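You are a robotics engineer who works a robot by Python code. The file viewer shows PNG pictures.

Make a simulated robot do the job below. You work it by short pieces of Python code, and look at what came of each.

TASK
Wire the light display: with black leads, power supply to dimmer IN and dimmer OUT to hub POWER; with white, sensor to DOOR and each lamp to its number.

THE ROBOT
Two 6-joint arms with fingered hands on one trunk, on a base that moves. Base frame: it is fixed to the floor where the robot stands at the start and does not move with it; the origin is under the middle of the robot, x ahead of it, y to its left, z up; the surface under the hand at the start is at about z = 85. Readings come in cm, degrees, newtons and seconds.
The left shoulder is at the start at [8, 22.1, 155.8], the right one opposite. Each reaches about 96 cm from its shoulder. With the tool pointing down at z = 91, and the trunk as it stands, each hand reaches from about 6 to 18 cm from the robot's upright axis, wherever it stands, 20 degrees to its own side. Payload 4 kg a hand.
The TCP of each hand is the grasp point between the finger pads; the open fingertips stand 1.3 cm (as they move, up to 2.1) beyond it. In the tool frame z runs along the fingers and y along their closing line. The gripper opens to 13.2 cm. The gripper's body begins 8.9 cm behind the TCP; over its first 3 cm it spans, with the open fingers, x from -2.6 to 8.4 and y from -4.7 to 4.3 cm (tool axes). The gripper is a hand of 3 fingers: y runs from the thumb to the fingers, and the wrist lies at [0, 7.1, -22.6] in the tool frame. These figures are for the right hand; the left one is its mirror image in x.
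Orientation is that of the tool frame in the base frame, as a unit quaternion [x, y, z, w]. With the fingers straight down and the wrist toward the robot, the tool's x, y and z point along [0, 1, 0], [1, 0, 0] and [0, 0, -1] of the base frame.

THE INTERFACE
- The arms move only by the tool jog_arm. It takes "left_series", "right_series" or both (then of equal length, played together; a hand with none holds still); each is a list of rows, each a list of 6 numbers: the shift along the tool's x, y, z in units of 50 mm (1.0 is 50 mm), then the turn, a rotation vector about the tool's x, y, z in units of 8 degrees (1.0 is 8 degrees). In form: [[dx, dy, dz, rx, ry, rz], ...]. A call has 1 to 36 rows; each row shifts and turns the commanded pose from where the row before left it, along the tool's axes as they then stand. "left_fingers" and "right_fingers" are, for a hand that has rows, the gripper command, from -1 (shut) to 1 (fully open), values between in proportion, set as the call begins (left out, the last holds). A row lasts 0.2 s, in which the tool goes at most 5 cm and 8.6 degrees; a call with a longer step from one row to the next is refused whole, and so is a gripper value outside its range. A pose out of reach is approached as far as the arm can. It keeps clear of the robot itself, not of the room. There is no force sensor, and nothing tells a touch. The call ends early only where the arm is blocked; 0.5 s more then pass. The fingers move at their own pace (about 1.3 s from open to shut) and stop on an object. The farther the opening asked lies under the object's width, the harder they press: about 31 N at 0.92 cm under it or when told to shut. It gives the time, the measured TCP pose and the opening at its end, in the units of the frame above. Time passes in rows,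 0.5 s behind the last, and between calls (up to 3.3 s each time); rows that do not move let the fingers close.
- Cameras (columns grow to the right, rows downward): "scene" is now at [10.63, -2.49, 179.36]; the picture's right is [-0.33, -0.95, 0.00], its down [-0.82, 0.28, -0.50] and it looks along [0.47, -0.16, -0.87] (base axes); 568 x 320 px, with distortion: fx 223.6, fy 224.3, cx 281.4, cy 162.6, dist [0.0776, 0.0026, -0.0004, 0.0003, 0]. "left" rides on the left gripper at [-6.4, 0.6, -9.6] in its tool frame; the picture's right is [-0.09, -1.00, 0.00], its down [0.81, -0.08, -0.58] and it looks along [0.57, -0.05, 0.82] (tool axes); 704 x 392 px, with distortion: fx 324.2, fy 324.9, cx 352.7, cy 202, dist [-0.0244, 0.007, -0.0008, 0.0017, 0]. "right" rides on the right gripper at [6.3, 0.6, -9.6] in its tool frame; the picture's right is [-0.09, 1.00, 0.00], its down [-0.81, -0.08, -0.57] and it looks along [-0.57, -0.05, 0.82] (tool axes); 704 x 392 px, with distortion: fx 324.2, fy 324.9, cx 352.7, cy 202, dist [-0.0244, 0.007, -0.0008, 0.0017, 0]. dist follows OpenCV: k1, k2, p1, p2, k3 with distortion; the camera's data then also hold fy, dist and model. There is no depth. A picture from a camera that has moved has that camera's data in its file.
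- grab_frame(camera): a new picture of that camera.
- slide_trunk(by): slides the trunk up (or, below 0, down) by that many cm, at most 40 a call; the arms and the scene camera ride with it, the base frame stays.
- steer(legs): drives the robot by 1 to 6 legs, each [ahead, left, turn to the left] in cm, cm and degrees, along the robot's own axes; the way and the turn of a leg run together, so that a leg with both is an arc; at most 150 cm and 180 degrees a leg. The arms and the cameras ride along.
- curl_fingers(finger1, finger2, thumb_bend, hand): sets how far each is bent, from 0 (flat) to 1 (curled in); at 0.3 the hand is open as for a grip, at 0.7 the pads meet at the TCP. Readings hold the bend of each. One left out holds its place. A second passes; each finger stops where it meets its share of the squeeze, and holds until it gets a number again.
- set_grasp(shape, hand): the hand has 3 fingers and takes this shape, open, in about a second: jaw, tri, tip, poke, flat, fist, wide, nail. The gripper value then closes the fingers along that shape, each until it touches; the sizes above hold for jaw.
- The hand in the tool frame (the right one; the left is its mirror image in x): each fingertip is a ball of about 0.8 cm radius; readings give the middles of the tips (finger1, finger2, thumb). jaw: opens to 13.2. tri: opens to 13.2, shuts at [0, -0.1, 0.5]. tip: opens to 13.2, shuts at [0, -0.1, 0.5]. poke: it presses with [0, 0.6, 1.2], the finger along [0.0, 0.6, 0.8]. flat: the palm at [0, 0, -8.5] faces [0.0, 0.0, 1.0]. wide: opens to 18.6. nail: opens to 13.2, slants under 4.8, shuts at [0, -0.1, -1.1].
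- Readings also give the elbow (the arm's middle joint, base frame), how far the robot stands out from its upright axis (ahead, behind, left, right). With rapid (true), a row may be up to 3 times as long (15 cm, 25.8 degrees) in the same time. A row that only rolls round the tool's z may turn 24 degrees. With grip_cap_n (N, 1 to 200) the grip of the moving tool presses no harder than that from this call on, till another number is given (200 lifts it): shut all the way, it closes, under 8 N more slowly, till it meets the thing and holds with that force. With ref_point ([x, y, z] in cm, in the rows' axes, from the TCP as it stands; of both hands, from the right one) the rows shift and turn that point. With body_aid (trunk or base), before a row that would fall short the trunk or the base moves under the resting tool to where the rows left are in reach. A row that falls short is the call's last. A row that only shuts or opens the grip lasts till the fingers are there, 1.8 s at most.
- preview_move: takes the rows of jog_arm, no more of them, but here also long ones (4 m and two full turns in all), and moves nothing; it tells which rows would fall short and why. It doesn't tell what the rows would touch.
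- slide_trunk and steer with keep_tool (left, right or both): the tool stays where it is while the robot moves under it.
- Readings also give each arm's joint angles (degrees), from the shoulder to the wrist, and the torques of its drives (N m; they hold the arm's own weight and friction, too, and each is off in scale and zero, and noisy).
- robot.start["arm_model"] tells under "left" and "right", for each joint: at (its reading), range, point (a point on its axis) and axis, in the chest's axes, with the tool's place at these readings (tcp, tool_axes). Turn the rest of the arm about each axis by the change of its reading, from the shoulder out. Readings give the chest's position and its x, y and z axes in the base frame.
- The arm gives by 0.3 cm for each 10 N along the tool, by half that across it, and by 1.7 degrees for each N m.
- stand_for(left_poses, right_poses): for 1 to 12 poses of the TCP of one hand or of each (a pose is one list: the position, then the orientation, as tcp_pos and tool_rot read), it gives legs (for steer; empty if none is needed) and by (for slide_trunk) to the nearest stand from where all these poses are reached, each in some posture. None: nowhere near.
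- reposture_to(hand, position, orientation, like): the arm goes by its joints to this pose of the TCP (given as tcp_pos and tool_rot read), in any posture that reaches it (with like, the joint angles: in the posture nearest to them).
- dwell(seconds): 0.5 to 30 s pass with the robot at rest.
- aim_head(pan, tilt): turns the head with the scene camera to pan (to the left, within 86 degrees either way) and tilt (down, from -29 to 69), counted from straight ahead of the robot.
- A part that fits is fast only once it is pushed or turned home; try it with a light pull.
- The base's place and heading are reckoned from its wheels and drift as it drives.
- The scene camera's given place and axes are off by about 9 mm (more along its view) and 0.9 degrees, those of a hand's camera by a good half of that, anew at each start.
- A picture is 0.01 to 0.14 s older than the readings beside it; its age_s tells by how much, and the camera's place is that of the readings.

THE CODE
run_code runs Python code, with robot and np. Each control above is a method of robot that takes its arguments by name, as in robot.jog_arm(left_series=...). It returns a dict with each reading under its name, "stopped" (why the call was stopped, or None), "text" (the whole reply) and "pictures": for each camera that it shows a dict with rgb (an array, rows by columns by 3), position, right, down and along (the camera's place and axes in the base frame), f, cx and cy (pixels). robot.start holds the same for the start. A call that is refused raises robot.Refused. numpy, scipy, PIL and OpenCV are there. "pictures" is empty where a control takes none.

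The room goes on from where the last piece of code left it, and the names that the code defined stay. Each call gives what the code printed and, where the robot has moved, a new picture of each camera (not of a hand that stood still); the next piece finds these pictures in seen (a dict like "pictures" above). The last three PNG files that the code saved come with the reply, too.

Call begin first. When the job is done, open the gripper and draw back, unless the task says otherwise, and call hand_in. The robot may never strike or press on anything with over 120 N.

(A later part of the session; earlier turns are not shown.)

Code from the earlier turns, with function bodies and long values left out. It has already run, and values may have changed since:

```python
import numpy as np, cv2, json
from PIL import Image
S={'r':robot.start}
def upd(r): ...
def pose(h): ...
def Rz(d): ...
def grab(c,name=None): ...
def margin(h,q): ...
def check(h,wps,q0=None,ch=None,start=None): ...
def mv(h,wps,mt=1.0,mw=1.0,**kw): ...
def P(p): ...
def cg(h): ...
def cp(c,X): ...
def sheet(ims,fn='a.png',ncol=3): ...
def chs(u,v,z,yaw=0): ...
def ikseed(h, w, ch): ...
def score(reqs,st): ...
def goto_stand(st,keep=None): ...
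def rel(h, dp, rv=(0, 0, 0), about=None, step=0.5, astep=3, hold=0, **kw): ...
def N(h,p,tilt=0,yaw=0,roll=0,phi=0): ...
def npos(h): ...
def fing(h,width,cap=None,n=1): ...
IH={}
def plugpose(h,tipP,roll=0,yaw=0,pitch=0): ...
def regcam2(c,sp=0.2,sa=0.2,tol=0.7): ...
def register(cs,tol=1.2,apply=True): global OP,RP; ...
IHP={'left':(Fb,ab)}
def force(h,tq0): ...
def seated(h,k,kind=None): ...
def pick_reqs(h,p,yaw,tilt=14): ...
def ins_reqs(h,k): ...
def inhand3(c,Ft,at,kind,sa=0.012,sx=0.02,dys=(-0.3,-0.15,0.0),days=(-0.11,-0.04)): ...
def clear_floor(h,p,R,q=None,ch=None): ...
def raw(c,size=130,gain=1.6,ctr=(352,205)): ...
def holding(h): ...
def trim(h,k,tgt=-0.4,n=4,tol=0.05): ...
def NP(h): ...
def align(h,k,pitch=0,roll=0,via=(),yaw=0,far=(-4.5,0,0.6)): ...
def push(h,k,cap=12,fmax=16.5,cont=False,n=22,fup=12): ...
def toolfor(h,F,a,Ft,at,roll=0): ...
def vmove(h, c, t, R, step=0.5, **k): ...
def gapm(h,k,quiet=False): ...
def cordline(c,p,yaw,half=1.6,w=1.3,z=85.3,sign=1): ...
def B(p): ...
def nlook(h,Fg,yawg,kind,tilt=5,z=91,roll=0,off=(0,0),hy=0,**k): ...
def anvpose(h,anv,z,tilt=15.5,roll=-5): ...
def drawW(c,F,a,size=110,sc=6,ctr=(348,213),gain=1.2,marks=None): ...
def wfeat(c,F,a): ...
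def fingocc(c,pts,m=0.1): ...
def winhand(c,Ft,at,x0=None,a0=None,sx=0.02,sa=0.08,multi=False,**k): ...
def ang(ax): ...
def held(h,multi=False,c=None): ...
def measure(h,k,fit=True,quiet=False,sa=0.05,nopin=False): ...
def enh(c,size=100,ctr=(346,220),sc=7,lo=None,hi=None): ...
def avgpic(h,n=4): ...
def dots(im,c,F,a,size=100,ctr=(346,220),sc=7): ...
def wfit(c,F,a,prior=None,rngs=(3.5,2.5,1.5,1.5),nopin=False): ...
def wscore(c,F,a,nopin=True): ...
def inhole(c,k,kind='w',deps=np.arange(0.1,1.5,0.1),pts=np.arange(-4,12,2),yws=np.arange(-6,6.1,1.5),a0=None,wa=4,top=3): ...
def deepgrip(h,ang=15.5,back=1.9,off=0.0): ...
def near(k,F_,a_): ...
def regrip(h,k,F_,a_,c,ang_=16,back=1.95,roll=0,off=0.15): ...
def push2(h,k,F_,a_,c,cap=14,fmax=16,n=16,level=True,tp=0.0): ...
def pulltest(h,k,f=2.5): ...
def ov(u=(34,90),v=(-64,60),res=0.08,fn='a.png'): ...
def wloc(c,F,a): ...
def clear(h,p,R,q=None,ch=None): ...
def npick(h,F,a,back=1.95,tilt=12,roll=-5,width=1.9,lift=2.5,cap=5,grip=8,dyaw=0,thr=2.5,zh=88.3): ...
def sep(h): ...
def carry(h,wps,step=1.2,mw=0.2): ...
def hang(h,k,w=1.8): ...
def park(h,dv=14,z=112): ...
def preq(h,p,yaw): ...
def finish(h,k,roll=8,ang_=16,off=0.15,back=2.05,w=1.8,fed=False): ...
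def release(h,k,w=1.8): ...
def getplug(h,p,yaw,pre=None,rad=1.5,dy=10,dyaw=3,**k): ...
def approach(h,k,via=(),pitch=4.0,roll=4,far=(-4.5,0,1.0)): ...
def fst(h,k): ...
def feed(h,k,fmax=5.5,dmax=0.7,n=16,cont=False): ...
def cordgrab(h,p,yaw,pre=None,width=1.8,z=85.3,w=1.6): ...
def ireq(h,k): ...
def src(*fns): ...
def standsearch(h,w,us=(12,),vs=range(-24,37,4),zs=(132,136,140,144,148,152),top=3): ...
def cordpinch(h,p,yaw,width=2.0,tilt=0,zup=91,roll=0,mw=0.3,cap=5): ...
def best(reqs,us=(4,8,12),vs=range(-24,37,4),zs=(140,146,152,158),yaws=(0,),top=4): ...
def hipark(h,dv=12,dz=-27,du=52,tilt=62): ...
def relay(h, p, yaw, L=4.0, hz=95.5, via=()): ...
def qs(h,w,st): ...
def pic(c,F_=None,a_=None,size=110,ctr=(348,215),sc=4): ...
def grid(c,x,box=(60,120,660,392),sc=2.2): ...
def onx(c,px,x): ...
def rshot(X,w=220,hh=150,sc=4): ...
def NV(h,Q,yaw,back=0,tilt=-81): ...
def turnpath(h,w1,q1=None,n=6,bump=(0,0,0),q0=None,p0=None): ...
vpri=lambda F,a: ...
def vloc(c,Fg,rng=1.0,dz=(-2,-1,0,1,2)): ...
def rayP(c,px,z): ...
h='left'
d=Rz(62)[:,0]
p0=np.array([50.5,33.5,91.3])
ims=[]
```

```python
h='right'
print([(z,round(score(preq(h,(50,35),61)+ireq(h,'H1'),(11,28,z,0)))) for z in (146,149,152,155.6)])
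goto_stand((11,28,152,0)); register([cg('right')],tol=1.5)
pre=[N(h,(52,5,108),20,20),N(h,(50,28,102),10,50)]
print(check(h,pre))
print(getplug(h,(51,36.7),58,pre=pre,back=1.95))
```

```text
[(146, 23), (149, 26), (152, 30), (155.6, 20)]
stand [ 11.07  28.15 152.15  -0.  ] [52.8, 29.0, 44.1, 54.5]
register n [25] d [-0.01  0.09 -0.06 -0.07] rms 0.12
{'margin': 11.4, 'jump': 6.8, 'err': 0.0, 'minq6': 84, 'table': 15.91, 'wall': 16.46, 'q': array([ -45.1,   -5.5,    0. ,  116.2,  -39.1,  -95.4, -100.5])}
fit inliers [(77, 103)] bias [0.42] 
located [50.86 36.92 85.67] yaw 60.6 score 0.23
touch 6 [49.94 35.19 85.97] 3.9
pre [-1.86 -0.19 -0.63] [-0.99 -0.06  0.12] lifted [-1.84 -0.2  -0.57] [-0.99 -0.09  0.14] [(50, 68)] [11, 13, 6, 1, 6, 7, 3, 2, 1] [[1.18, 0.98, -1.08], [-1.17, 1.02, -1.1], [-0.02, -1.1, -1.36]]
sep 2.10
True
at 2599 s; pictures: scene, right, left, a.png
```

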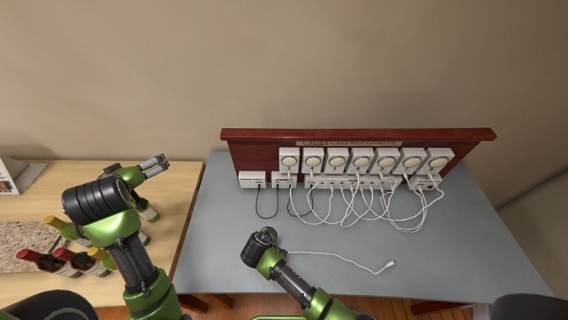

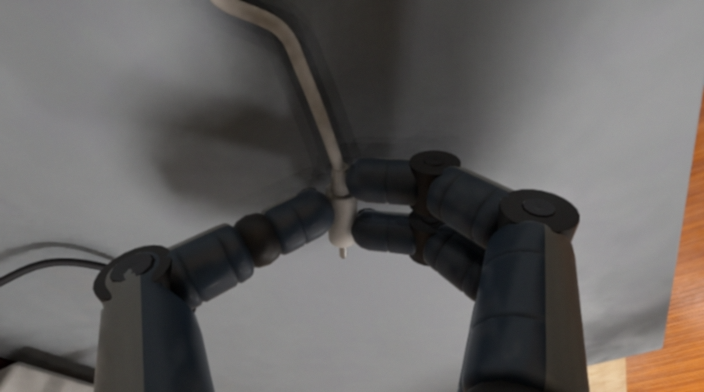

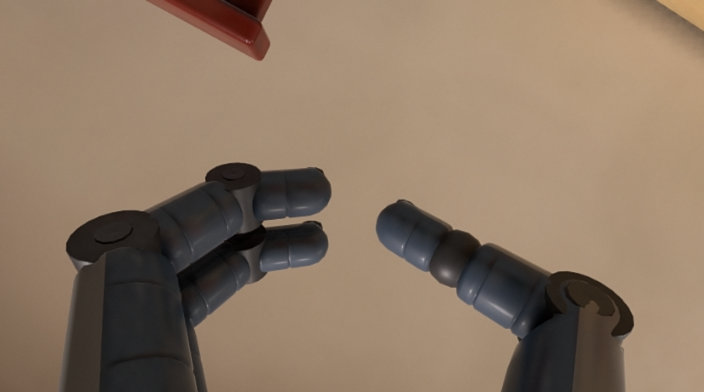

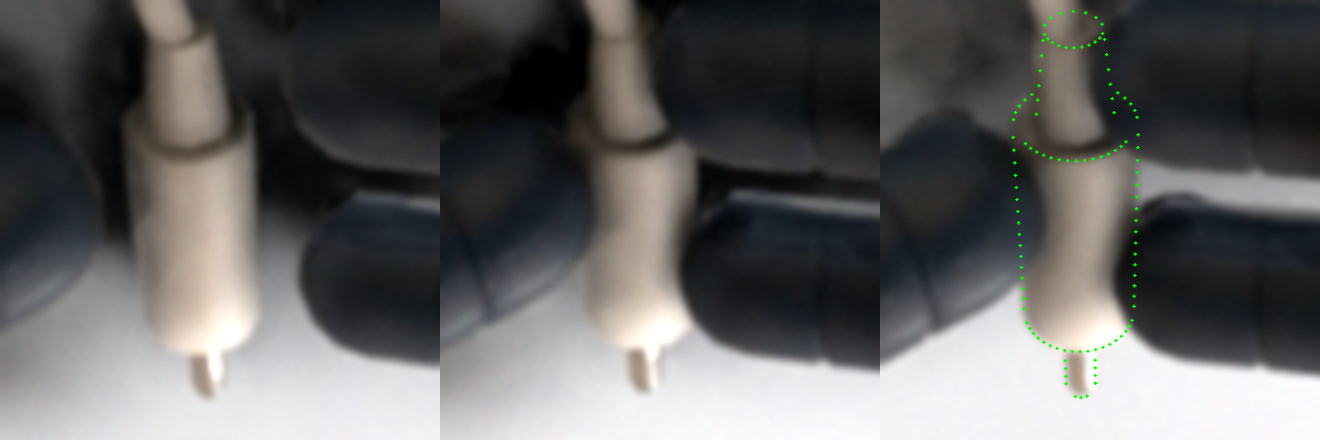

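```python
carry(h,[plugpose(h,(52.5,33,94),0,55,4),plugpose(h,(56,25,101),0,40,4),plugpose(h,(60,15,104),0,18,4),plugpose(h,(65,9,102),-3,0,4)])
c=regcam2(cg(h)); Ft,at,_=IH[h]; print(winhand(c,Ft,at,x0=IHP[h][0],a0=IHP[h][1],multi=True)[:2],S['fit'])
ov(u=(30,90),v=(-45,65),res=0.075)
```

```text
sep [2.1, 2.1, 2.1, 2.1]
(array([-1.82, -0.22, -0.52]), array([-0.98, -0.08,  0.16])) [(65, 72)]
at 2610 s; pictures: scene, right, a.png
```

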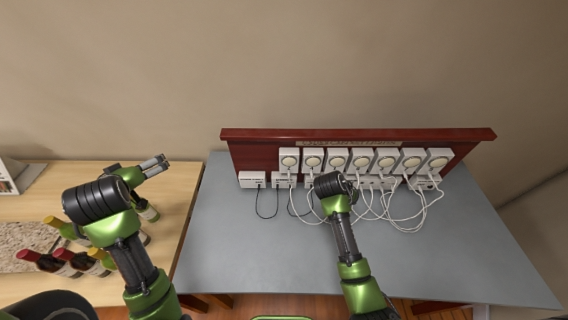

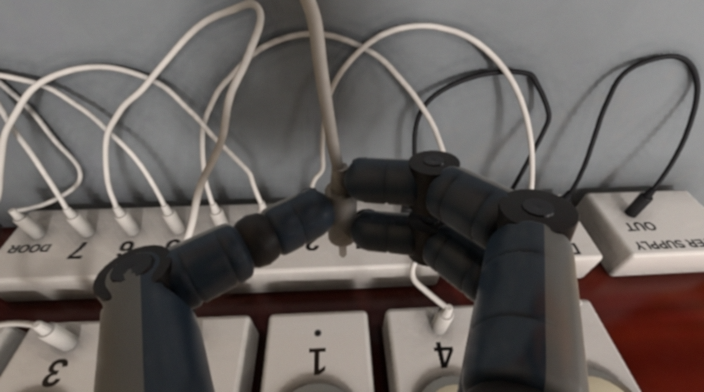

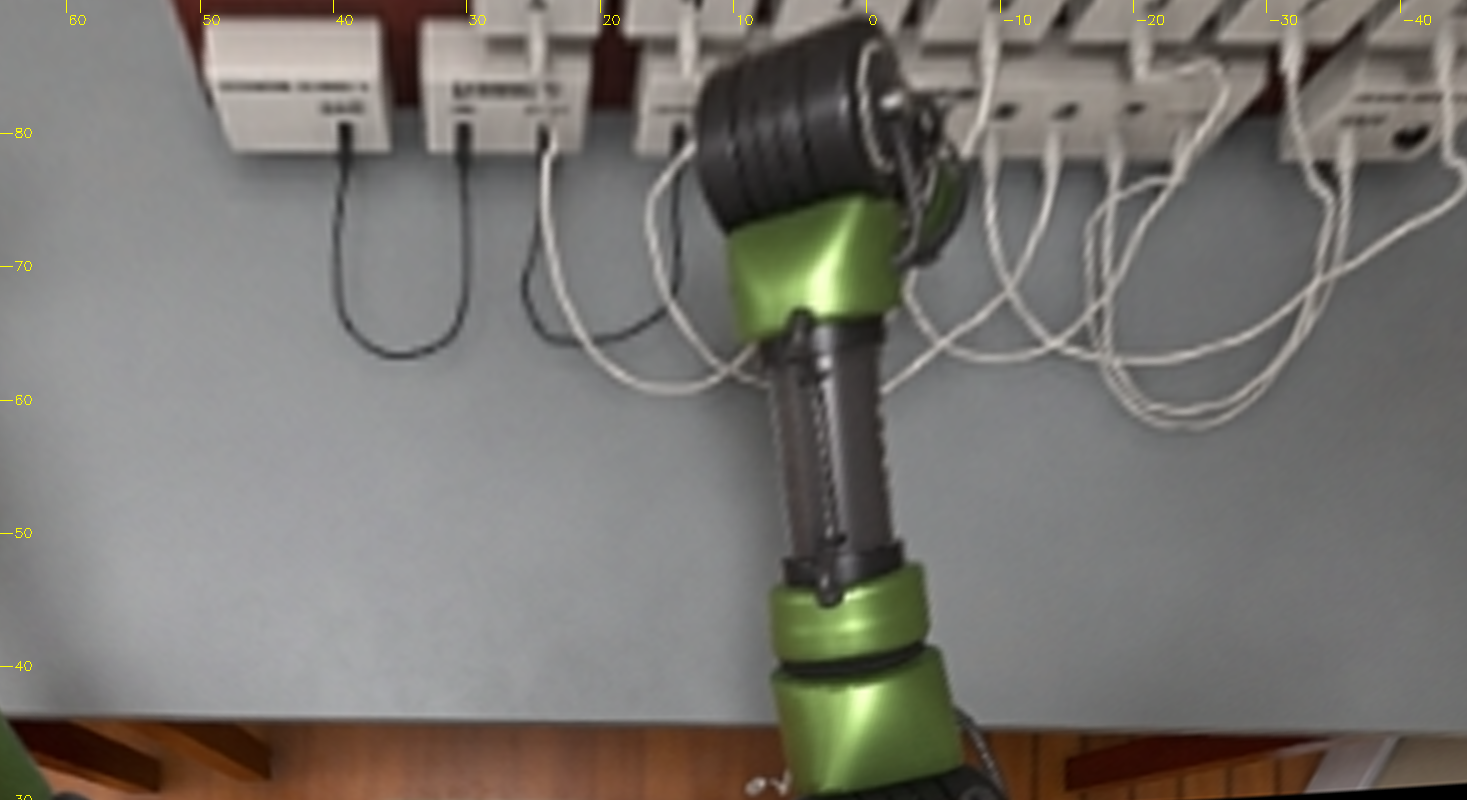

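```python
p=grab('scene'); Image.fromarray(cv2.resize(p['rgb'][260:320,300:400],None,fx=8,fy=8,interpolation=cv2.INTER_CUBIC)).save('b.png')
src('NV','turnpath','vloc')
L='left'
for w in [N(L,(45,42,104),45,-90),N(L,(48,40,102),40,-100),N(L,(50,38,100),35,-100)]:
    print(check(L,[N(L,(56,48,115),35,-40),w]))
```

```text
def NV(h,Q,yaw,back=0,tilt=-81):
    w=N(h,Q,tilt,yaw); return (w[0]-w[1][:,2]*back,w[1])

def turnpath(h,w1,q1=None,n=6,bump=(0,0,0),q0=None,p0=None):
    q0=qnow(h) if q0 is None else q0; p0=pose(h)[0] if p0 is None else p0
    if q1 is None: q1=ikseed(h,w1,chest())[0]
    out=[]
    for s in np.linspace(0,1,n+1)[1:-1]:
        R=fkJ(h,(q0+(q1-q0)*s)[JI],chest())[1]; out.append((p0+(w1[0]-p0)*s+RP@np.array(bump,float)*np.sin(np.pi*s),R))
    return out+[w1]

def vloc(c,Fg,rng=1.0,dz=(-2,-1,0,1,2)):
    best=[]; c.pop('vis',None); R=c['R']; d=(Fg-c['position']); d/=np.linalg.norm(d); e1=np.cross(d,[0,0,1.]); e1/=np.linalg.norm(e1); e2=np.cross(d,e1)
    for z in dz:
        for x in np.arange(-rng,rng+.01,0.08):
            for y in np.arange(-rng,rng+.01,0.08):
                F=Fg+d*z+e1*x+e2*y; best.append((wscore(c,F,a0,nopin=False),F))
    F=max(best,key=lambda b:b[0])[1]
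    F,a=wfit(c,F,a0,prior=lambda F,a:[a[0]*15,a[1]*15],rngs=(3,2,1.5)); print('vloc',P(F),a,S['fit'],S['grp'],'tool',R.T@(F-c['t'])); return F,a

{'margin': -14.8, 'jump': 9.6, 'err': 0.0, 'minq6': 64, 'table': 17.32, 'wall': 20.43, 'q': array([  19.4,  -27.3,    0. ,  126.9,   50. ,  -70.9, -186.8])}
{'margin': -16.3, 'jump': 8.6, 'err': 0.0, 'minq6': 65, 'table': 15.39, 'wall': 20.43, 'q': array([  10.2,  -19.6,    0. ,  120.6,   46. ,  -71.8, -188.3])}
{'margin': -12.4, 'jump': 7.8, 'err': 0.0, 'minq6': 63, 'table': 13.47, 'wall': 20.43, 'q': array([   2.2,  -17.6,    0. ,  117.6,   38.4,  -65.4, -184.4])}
at 2614 s; pictures: b.png
```

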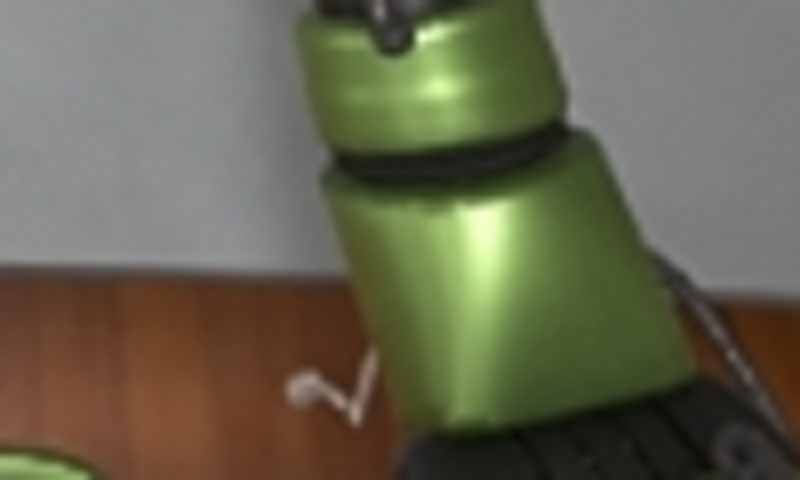

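```python
ims=[]
for w in [(69,8.5,97),(73,8.5,93.5),(73.75,10.3,91.6)]:
    carry(h,[plugpose(h,w,-4,0,4)],step=0.8); c=regcam2(cg(h)); Ft,at,_=IH[h]; r_=winhand(c,Ft,at,x0=IHP[h][0],a0=IHP[h][1],multi=True); print(r_[:2],S['fit']); ims.append(c['rgb'])
    if abs(r_[1][2]-at[2])>0.15: break
Image.fromarray(np.clip(np.vstack([np.hstack(ims[:2]),np.hstack((ims[2:]+ims[-1:]*2)[:2])])*1.3,0,255).astype(np.uint8)).save('a.png')
```

```text
sep [2.1]
(array([-1.82, -0.22, -0.52]), array([-0.98, -0.08,  0.16])) [(68, 72)]
sep [2.1]
(array([-1.82, -0.22, -0.51]), array([-0.98, -0.08,  0.17])) [(59, 67)]
sep [2.1]
(array([-1.82, -0.22, -0.49]), array([-0.98, -0.08,  0.17])) [(59, 66)]
at 2622 s; pictures: scene, right, a.png
```

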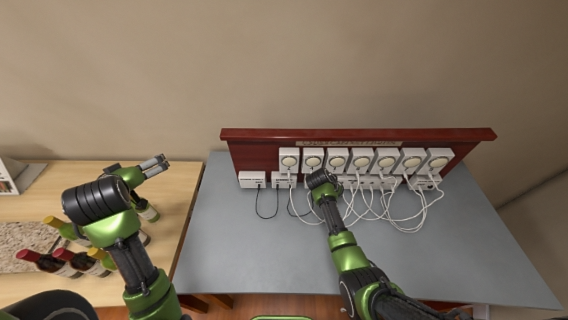

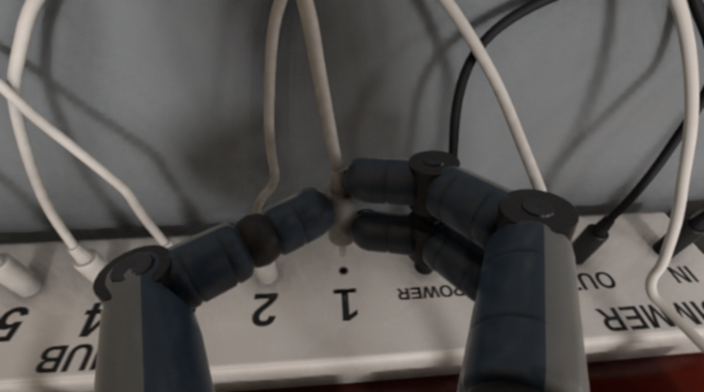

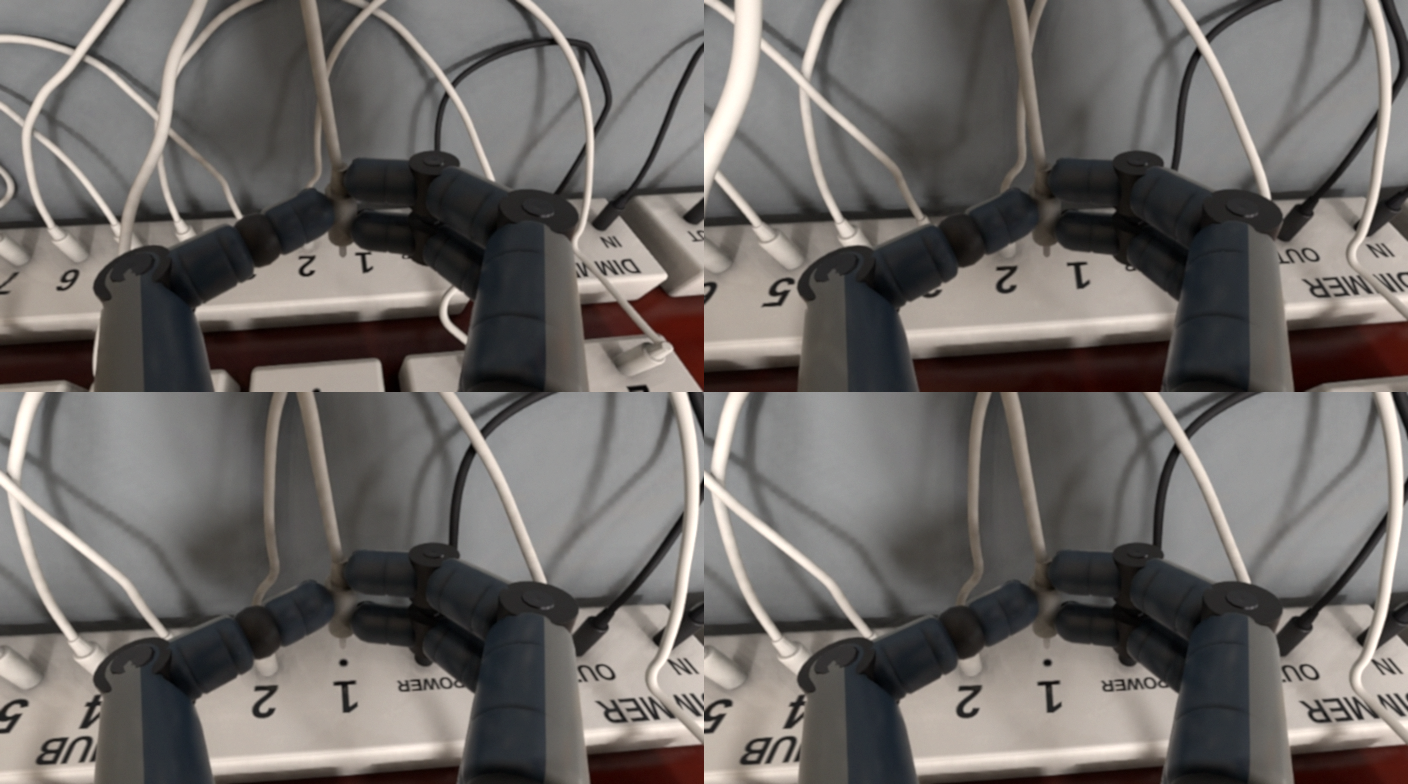

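```python
print(approach(h,'H1',via=[],pitch=4,roll=-4,far=(-4.0,0,1.2)))
p=grab('scene'); Image.fromarray(cv2.resize(p['rgb'][130:320,270:430],None,fx=5,fy=5,interpolation=cv2.INTER_CUBIC)).save('a.png')
```

```text
sep [2.1, 2.1]
tip-hole [-1.93 -0.08  0.38] yaw 1.0 pitch 2.2 Ft [-1.82 -0.21 -0.46] [-0.98 -0.07  0.17] [(41, 50)] [10, 15, 6, 1, 7, 0, 0, 2, 0] lm 7 rms 0.06
tip-hole [-0.73  0.05  0.43] yaw 0.7 pitch 3.5 Ft [-1.81 -0.2  -0.43] [-0.98 -0.07  0.19] [(53, 67)] [9, 14, 8, 5, 4, 4, 2, 2, 5] lm 4 rms 0.02
clear 1.70 5
True
at 2626 s; pictures: scene, right, b.png, a.png
```

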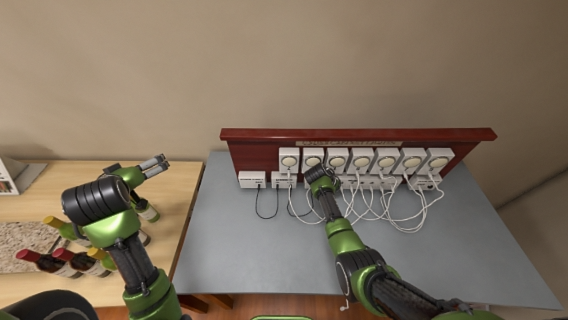

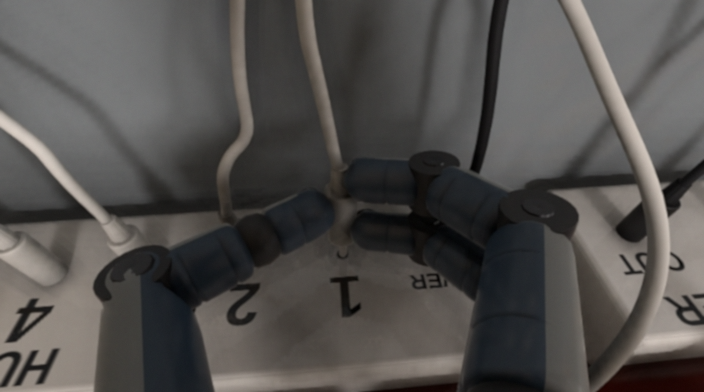

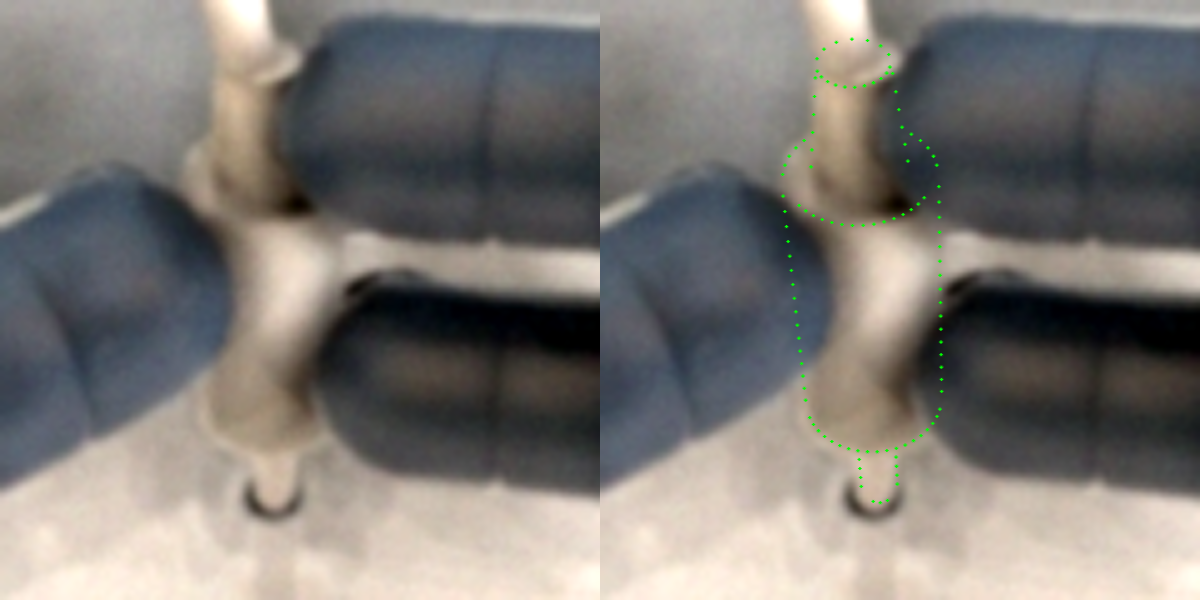

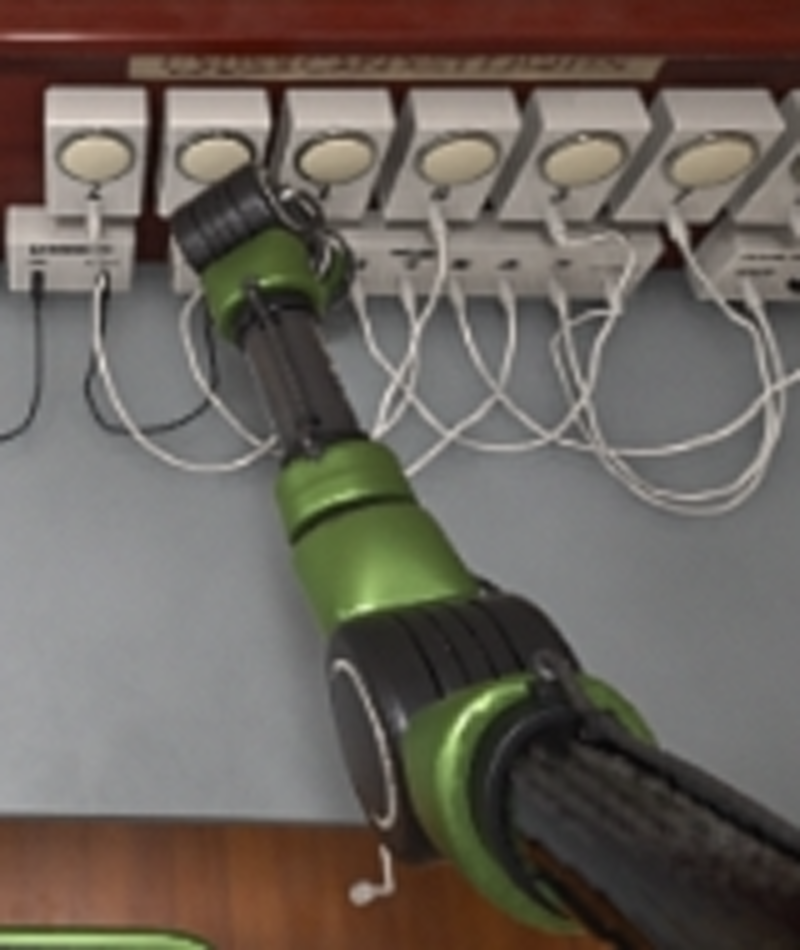

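```python
IHP[h]=IH[h][:2]; ims=feed(h,'H1',fmax=5.5,dmax=0.75); sheet(ims[-6:],'a.png',3); print(S['e'])
```

```text
e [-0.18 -0.04  0.02] F [0. 0. 0.] yaw 0.8 pitch 3.6 clear 1.16 lm 3 sep 2.10
e [ 0.01 -0.    0.02] F [ 0.2 -0.3 -0.4] yaw 0.7 pitch 3.6 clear 0.96 lm 2 sep 2.10
e [0.16 0.04 0.03] F [-1.  -0.5 -0.9] yaw 0.6 pitch 3.4 clear 0.80 lm 2 sep 2.10
e [0.31 0.06 0.03] F [-2.9 -0.4 -0.3] yaw 0.8 pitch 3.5 clear 0.65 lm 1 sep 2.10
e [ 0.28  0.03 -0.01] F [-5.3  0.8 -0.4] yaw 0.7 pitch 3.5 clear 0.68 lm 1 sep 2.10
e [ 0.29  0.02 -0.03] F [-4.  -0.3 -2.6] yaw 0.7 pitch 3.4 clear 0.67 lm 1 sep 2.10
e [0.6  0.04 0.13] F [-4.9 -0.5 -1.3] yaw 0.7 pitch 3.5 clear 0.37 lm 1 sep 2.10
e [ 0.67 -0.01  0.17] F [-5.5  0.4 -0.1] yaw 0.8 pitch 3.4 clear 0.28 lm 1 sep 2.10
[ 0.81 -0.01  0.17]
at 2635 s; pictures: scene, right, a.png
```

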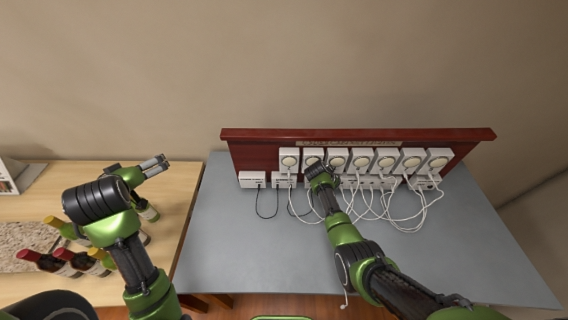

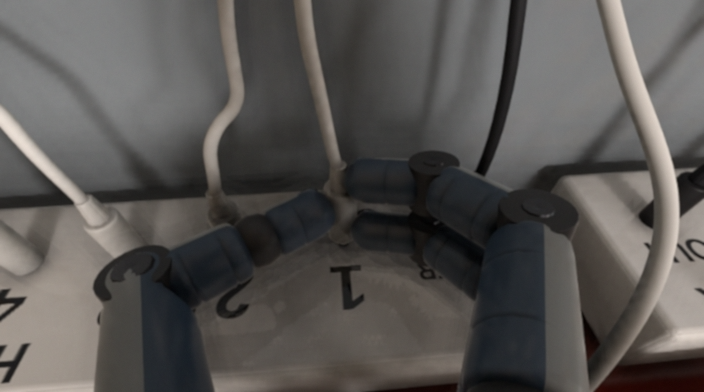

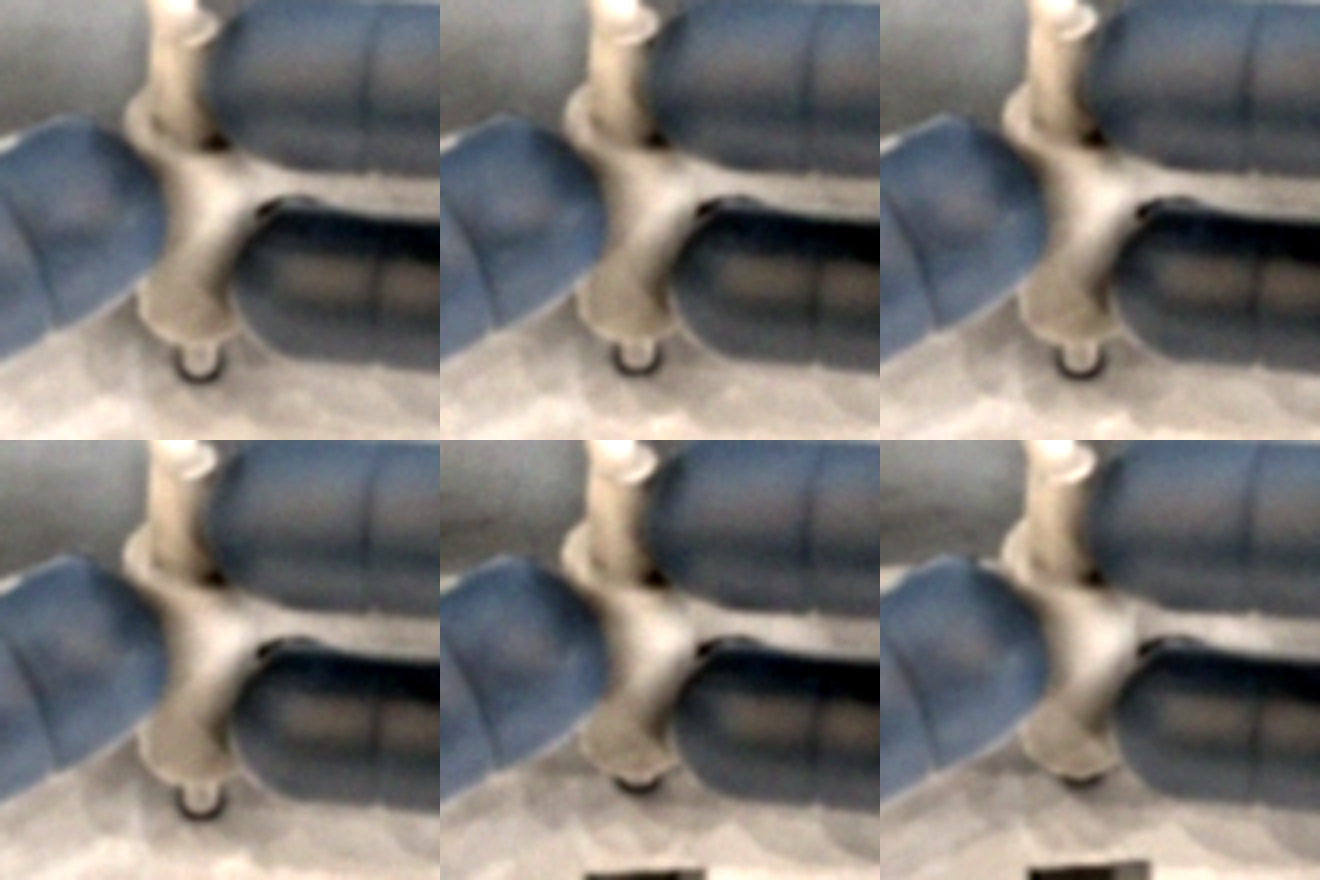

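```python
print(finish(h,'H1',roll=-3,off=0.25,w=1.5,fed=True))
```

```text
inhole gap 0.56 yaw -0.3 pitch 5.0 [(58, 98)] [13, 17, 2, 5, 13, 0, 0, 4, 4] Ft [-1.9  -0.26 -0.23] [-0.98 -0.08  0.16] lm 2
inhole gap 0.59 yaw -0.0 pitch 3.9 [(55, 85)] [14, 11, 3, 5, 14, 0, 0, 3, 5] Ft [-1.92 -0.1  -0.35] [-0.95 -0.08  0.29] lm 2
inhole gap 0.59 yaw 0.8 pitch 2.8 [(45, 66)] [13, 10, 4, 7, 6, 0, 0, 3, 2] Ft [-1.94 -0.05 -0.42] [-0.95 -0.07  0.31] lm 2
[[1.24, 1.2, -1.09], [-1.2, 1.2, -1.04], [0.02, -1.15, -1.21]]
gap 0.54 off [ 0.02 -0.02] yaw 0.1 pitch 0.7 F [0. 0. 0.] clear 0.73 lm 2
gap 0.41 off [ 0.04 -0.04] yaw 0.1 pitch 0.7 F [-2.2 -0.4 -0.3] clear 0.60 lm 2
gap 0.29 off [ 0.03 -0.08] yaw 0.2 pitch 0.7 F [-3.9 -0.5 -1.3] clear 0.48 lm 2
gap -0.06 off [-0.01 -0.03] yaw 0.3 pitch 0.7 F [-2.6  0.8 -2. ] clear 0.13 lm 2
gap -0.12 off [ 0.01 -0.06] yaw 0.3 pitch 0.7 F [-3.6  0.  -0.6] clear 0.07 lm 2
gap -0.19 off [-0.03 -0.08] yaw 0.3 pitch 0.7 F [-9.3  1.7  0.1] clear 0.00 lm 1
gap -0.22 off [-0.05 -0.1 ] yaw 0.3 pitch 0.6 F [-13.4   2.5   0.2] clear -0.03 lm 1
inhole gap -0.07 yaw -1.6 pitch 1.1 [(38, 60)] [13, 7, 6, 3, 7, 0, 0, 2, 0] Ft [-1.82 -0.01 -0.57] [-0.95 -0.1   0.3 ] lm 1
HOME
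pull: gap -0.11 F [ 3.5 -1.5 -2.6]
inhole gap 0.23 yaw -0.3 pitch -3.1 [(48, 87)] [13, 3, 7, 2, 17, 0, 0, 3, 3] Ft [-1.44 -0.02 -0.65] [-0.92 -0.08  0.38] lm 1
inhole gap -0.05 yaw -0.7 pitch 0.7 [(55, 92)] [12, 17, 3, 6, 10, 0, 0, 3, 4] Ft [-1.68 -0.11  1.87] [-0.95 -0.09  0.31] lm 5
DONE H1
True
at 2656 s; pictures: scene, right, a.png
```

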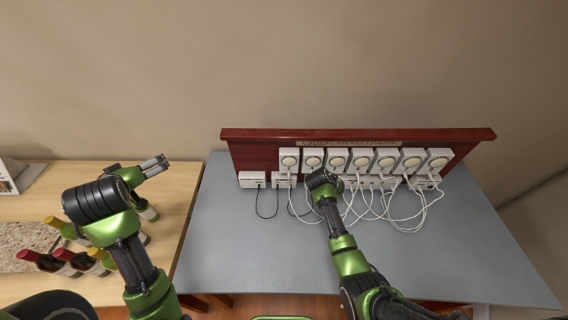

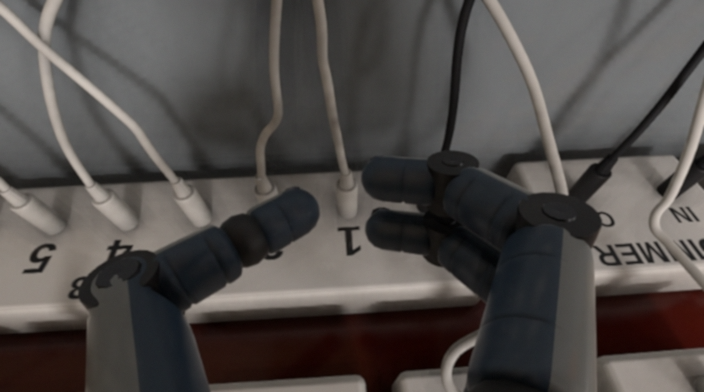

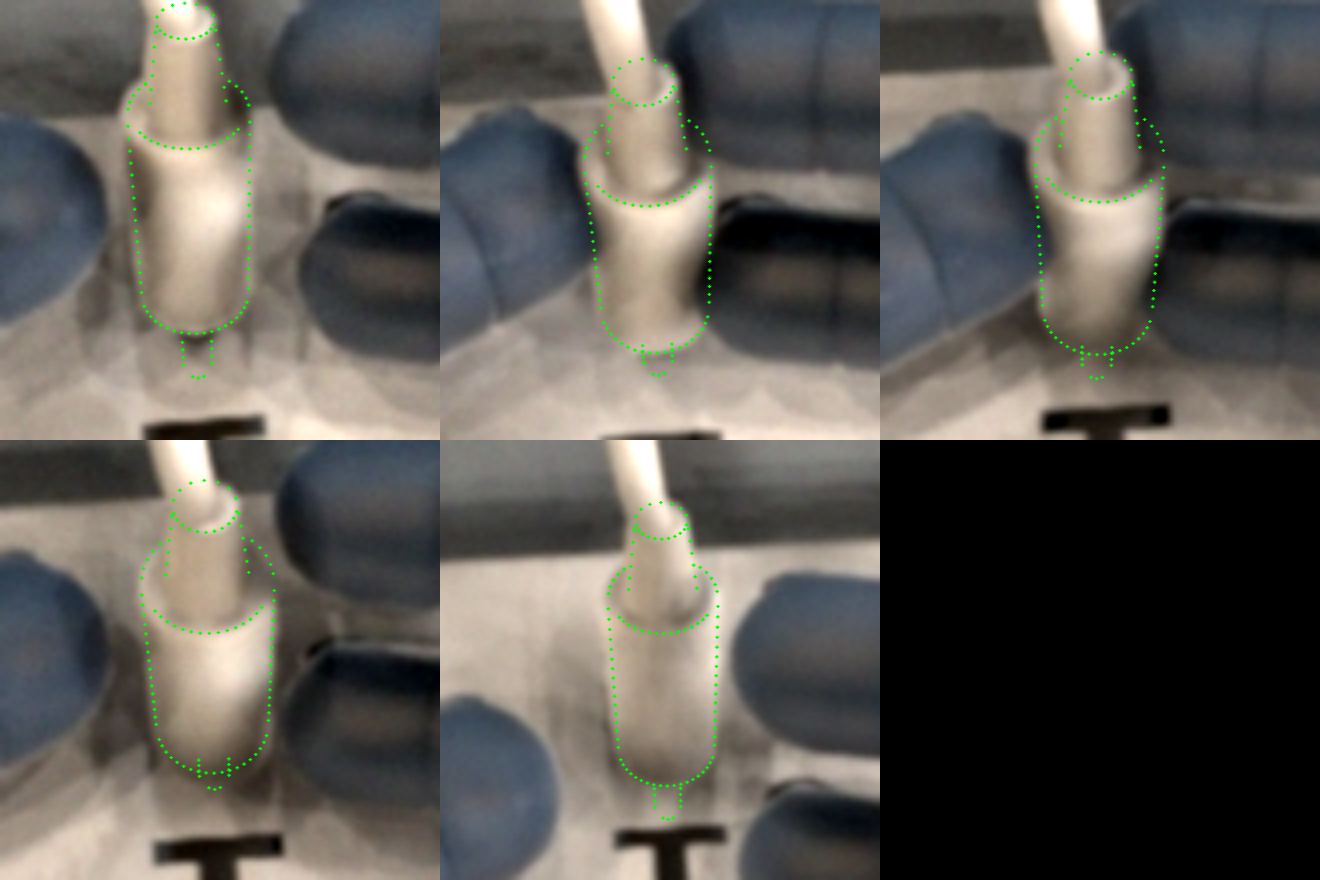

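```python
rel(h,(-2,-1.8,2),step=1); rel(h,(-6,0,8),step=1.5); rel(h,(-4,0,4),step=2); park(h,dv=22,z=116); ov(u=(22,90),v=(-45,55),res=0.075)
```

```text
at 2663 s; pictures: scene, right, a.png
```

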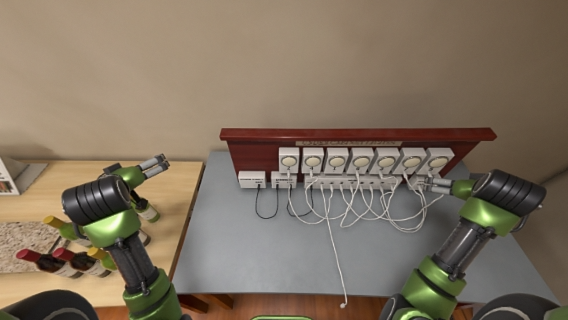

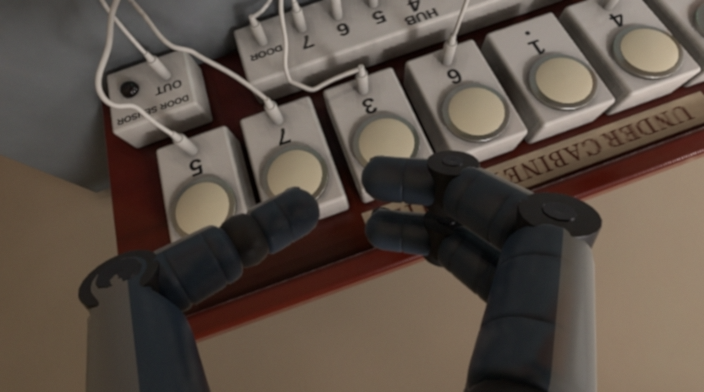

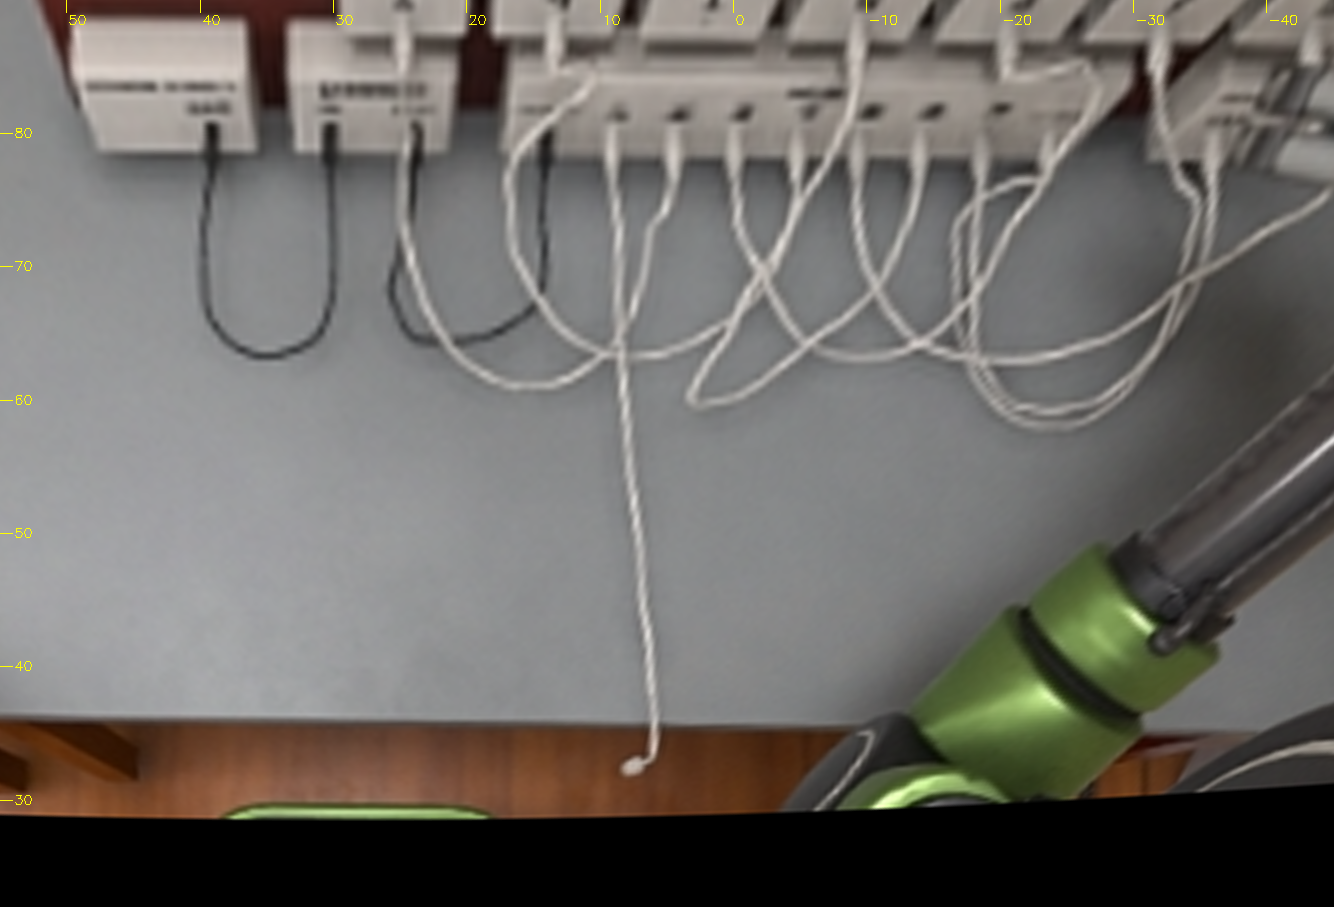

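```python
L='left'
A_=[(L,N(L,(39.5,6.3,86),2,5)),(L,N(L,(40,7,101),2,0))]
for yw_,pp in ((-60,(45,22)),(-75,(45,24)),(-90,(46,26))):
    B_=[(L,N(L,(pp[0]+2,pp[1]+5,100),2,yw_)),(L,N(L,(pp[0],pp[1],87),2,yw_))]
    print(yw_,best(A_+B_,us=(-4,0,4,8),vs=range(-12,25,4),zs=(140,146,152,157),top=4))
print('A',best(A_,us=(-4,0,4,8),vs=range(-24,25,4),zs=(140,146,152,157),top=6))
print(robot.start['arm_model']['left']['range'], P(np.array([0,0,0.])))
```

```text
-60 [(4, (-4, -8, 157, 0)), (3, (-4, -12, 157, 0)), (2, (0, -8, 157, 0)), (1, (-4, -4, 157, 0))]
-75 [(-2, (-4, 0, 157, 0)), (-3, (-4, 4, 157, 0)), (-4, (0, 0, 157, 0)), (-5, (-4, 12, 157, 0))]
-90 [(-5, (-4, 12, 157, 0)), (-9, (0, 16, 157, 0)), (-9, (0, 12, 157, 0)), (-10, (-4, 8, 157, 0))]
A [(22, (8, -24, 157, 0)), (21, (4, -24, 157, 0)), (20, (0, -24, 157, 0)), (20, (-4, -24, 157, 0)), (16, (8, -20, 157, 0)), (16, (8, -24, 152, 0))]
[[-107.0, 107.0], [-66.0, 124.0], [0.0, 0.0], [2.0, 147.0], [-164.0, 164.0], [-115.0, 115.0], [-172.0, 172.0]] [ 0.51  0.25 -0.  ]
at 2663 s; pictures: none, as the robot has not moved
```

```python
for st in [(0,-8,157,0),(4,-8,152,0),(4,4,152,0),(0,8,152,0),(0,12,146,0)]:
    print(st)
    for w in [N(L,(39.5,6.3,86),2,5),N(L,(39.5,6.3,86),6,-5),N(L,(40,7,101),2,0),N(L,(41,7,101),20,-10),N(L,(47,29,100),10,-75),N(L,(45,24,87),2,-75)]:
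        q,e=ikseed(L,w,chs(*st)); print('   ',np.round(q),round(e,2),round(margin(L,q)))
```

```text
(0, -8, 157, 0)
    [-25.  -1.   0.  77. -35. -96. -56.] 0.0 19
    [-27.  -5.   0.  81. -39. -89. -60.] 0.0 26
    [ -24.   -5.    0.  106.  -40. -113.  -77.] 0.0 2
    [-27. -15.   0. 114. -44. -93. -70.] 0.0 22
    [  28.   -4.    0.  103.   18.  -62. -192.] 0.0 -20
    [  16.   -7.    0.   85.    3.  -38. -182.] 0.0 -10
(4, -8, 152, 0)
    [ -28.   -9.    0.   93.  -35. -105.  -59.] 0.0 10
    [-30. -13.   0.  97. -38. -97. -63.] 0.0 18
    [ -27.   -9.    0.  119.  -43. -121.  -81.] 0.0 -6
    [ -31.  -20.    0.  126.  -45. -101.  -72.] 0.0 14
    [  31.   -8.    0.  116.   19.  -71. -193.] 0.0 -21
    [  18.  -15.    0.  100.    5.  -46. -185.] 0.0 -13
(4, 4, 152, 0)
    [ -44.    2.    0.   82.  -28. -113.  -45.] 0.0 2
    [ -47.   -1.    0.   85.  -34. -107.  -50.] 0.0 8
    [ -43.    1.    0.  108.  -40. -131.  -67.] 0.0 -16
    [ -50.   -8.    0.  115.  -47. -115.  -61.] 0.0 0
    [   9.  -15.    0.  121.    4.  -66. -171.] 0.0 1
    [  -7.  -17.    0.  102.  -17.  -48. -150.] 0.0 22
(0, 8, 152, 0)
    [ -44.   11.    0.   70.  -28. -111.  -43.] 0.0 4
    [ -47.    8.    0.   75.  -34. -105.  -49.] 0.0 10
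    [ -44.   10.    0.   98.  -39. -129.  -65.] 0.0 -14
    [ -49.    1.    0.  106.  -46. -114.  -61.] 0.0 1
    [   1.   -9.    0.  116.   -2.  -67. -162.] 0.0 10
    [ -13.  -10.    0.   96.  -21.  -51. -143.] 0.0 29
(0, 12, 146, 0)
    [ -48.   15.    0.   76.  -28. -120.  -45.] 0.0 -5
    [ -50.   11.    0.   80.  -34. -115.  -51.] 0.0 0
    [ -47.   16.    0.   99.  -42. -138.  -69.] 0.0 -23
    [ -53.    8.    0.  108.  -50. -122.  -66.] 0.0 -7
    [  -6.   -6.    0.  124.   -6.  -78. -156.] 0.0 16
    [ -20.   -9.    0.  105.  -23.  -63. -140.] 0.0 32
at 2663 s; pictures: none, as the robot has not moved
```

```python
path=[N(L,(39.5,6.3,92),6,-4),N(L,(39.5,6.3,86),4,-4),N(L,(41,7.5,94),10,-15),N(L,(44,11,102),15,-35),N(L,(48,22,103),10,-60),N(L,(48,28,101),5,-75),N(L,(45,22,87),2,-75)]
for st in [(0,4,157,0),(0,8,157,0),(-3,8,157,0),(0,0,157,0),(-3,4,157,0)]:
    print(st,[round(min(margin(L,ikseed(L,w,chs(*st))[0]),99)) for w in path],[round(ikseed(L,w,chs(*st))[1],2) for w in path])
print(P(pose('right')[0]),P(pose('left')[0]))
```

```text
(0, 4, 157, 0) [9, 17, 16, 29, 35, 6, 29] [np.float64(0.0), np.float64(0.0), np.float64(0.0), np.float64(0.0), np.float64(0.0), np.float64(0.0), np.float64(0.0)]
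(0, 8, 157, 0) [8, 17, 14, 25, 36, 14, 38] [np.float64(0.0), np.float64(0.0), np.float64(0.0), np.float64(0.0), np.float64(0.0), np.float64(0.0), np.float64(0.0)]
(-3, 8, 157, 0) [10, 20, 16, 27, 40, 14, 36] [np.float64(0.0), np.float64(0.0), np.float64(0.0), np.float64(0.0), np.float64(0.0), np.float64(0.0), np.float64(0.0)]
(0, 0, 157, 0) [11, 19, 19, 33, 28, -1, 18] [np.float64(0.0), np.float64(0.0), np.float64(0.0), np.float64(0.0), np.float64(0.0), np.float64(0.0), np.float64(0.0)]
(-3, 4, 157, 0) [11, 20, 18, 31, 34, 7, 28] [np.float64(0.0), np.float64(0.0), np.float64(0.0), np.float64(0.0), np.float64(0.0), np.float64(0.0), np.float64(0.0)]
[ 61.11 -17.94 116.65] [ 62.62  64.38 125.62]
at 2663 s; pictures: none, as the robot has not moved
```

```python
goto_stand((0,28,157,0)); goto_stand((0,8,157,0)); register([cg('right')],tol=1.5)
h='left'
pre=[N(h,(48,32,114),30,-20),N(h,(42,12,101),18,-15),N(h,(39.8,6.3,92),8,-4)]
print(check(h,pre))
mv(h,pre,fing=-1+2.3/6.6,grip_cap_n=30); c=cg(h)
q,yw=cordline(c,(39.6,6.3),4,z=85.4,w=1.6,half=1.5)
im=c['rgb'].copy()
for s in np.linspace(-2,2,9):
    uv=cp(c,B(q+s*Rz(yw)[:,0])[None])[0]; cv2.circle(im,tuple(np.round(uv).astype(int)),1,(255,0,0),-1)
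Image.fromarray(cv2.resize(im,None,fx=2,fy=2)).save('a.png')
```

```text
stand [  0.38  27.95 156.86  -0.03] [53.1, 29.0, 44.2, 54.5]
stand [ -0.23   8.18 156.87   0.12] [52.9, 29.0, 43.9, 54.7]
register n [2] d [0.21 0.34 0.   0.01] rms 0.02
{'margin': 5.3, 'jump': 7.7, 'err': 0.0, 'minq6': 80, 'table': 5.96, 'wall': 28.61, 'q': array([ -46.4,    7.7,    0. ,   76.8,  -34.6, -106.2,  -48.2])}
left pinch at [39.54  6.31 90.38] err [ 0.12 -0.02  0.02] ang 0.1 q [-47, 7, 0, 78, -35, -107, -48]
cord at [39.58  6.64 85.4 ] yaw 9.0 res 0.05 contrast 54
at 2673 s; pictures: scene, right, left, a.png
```

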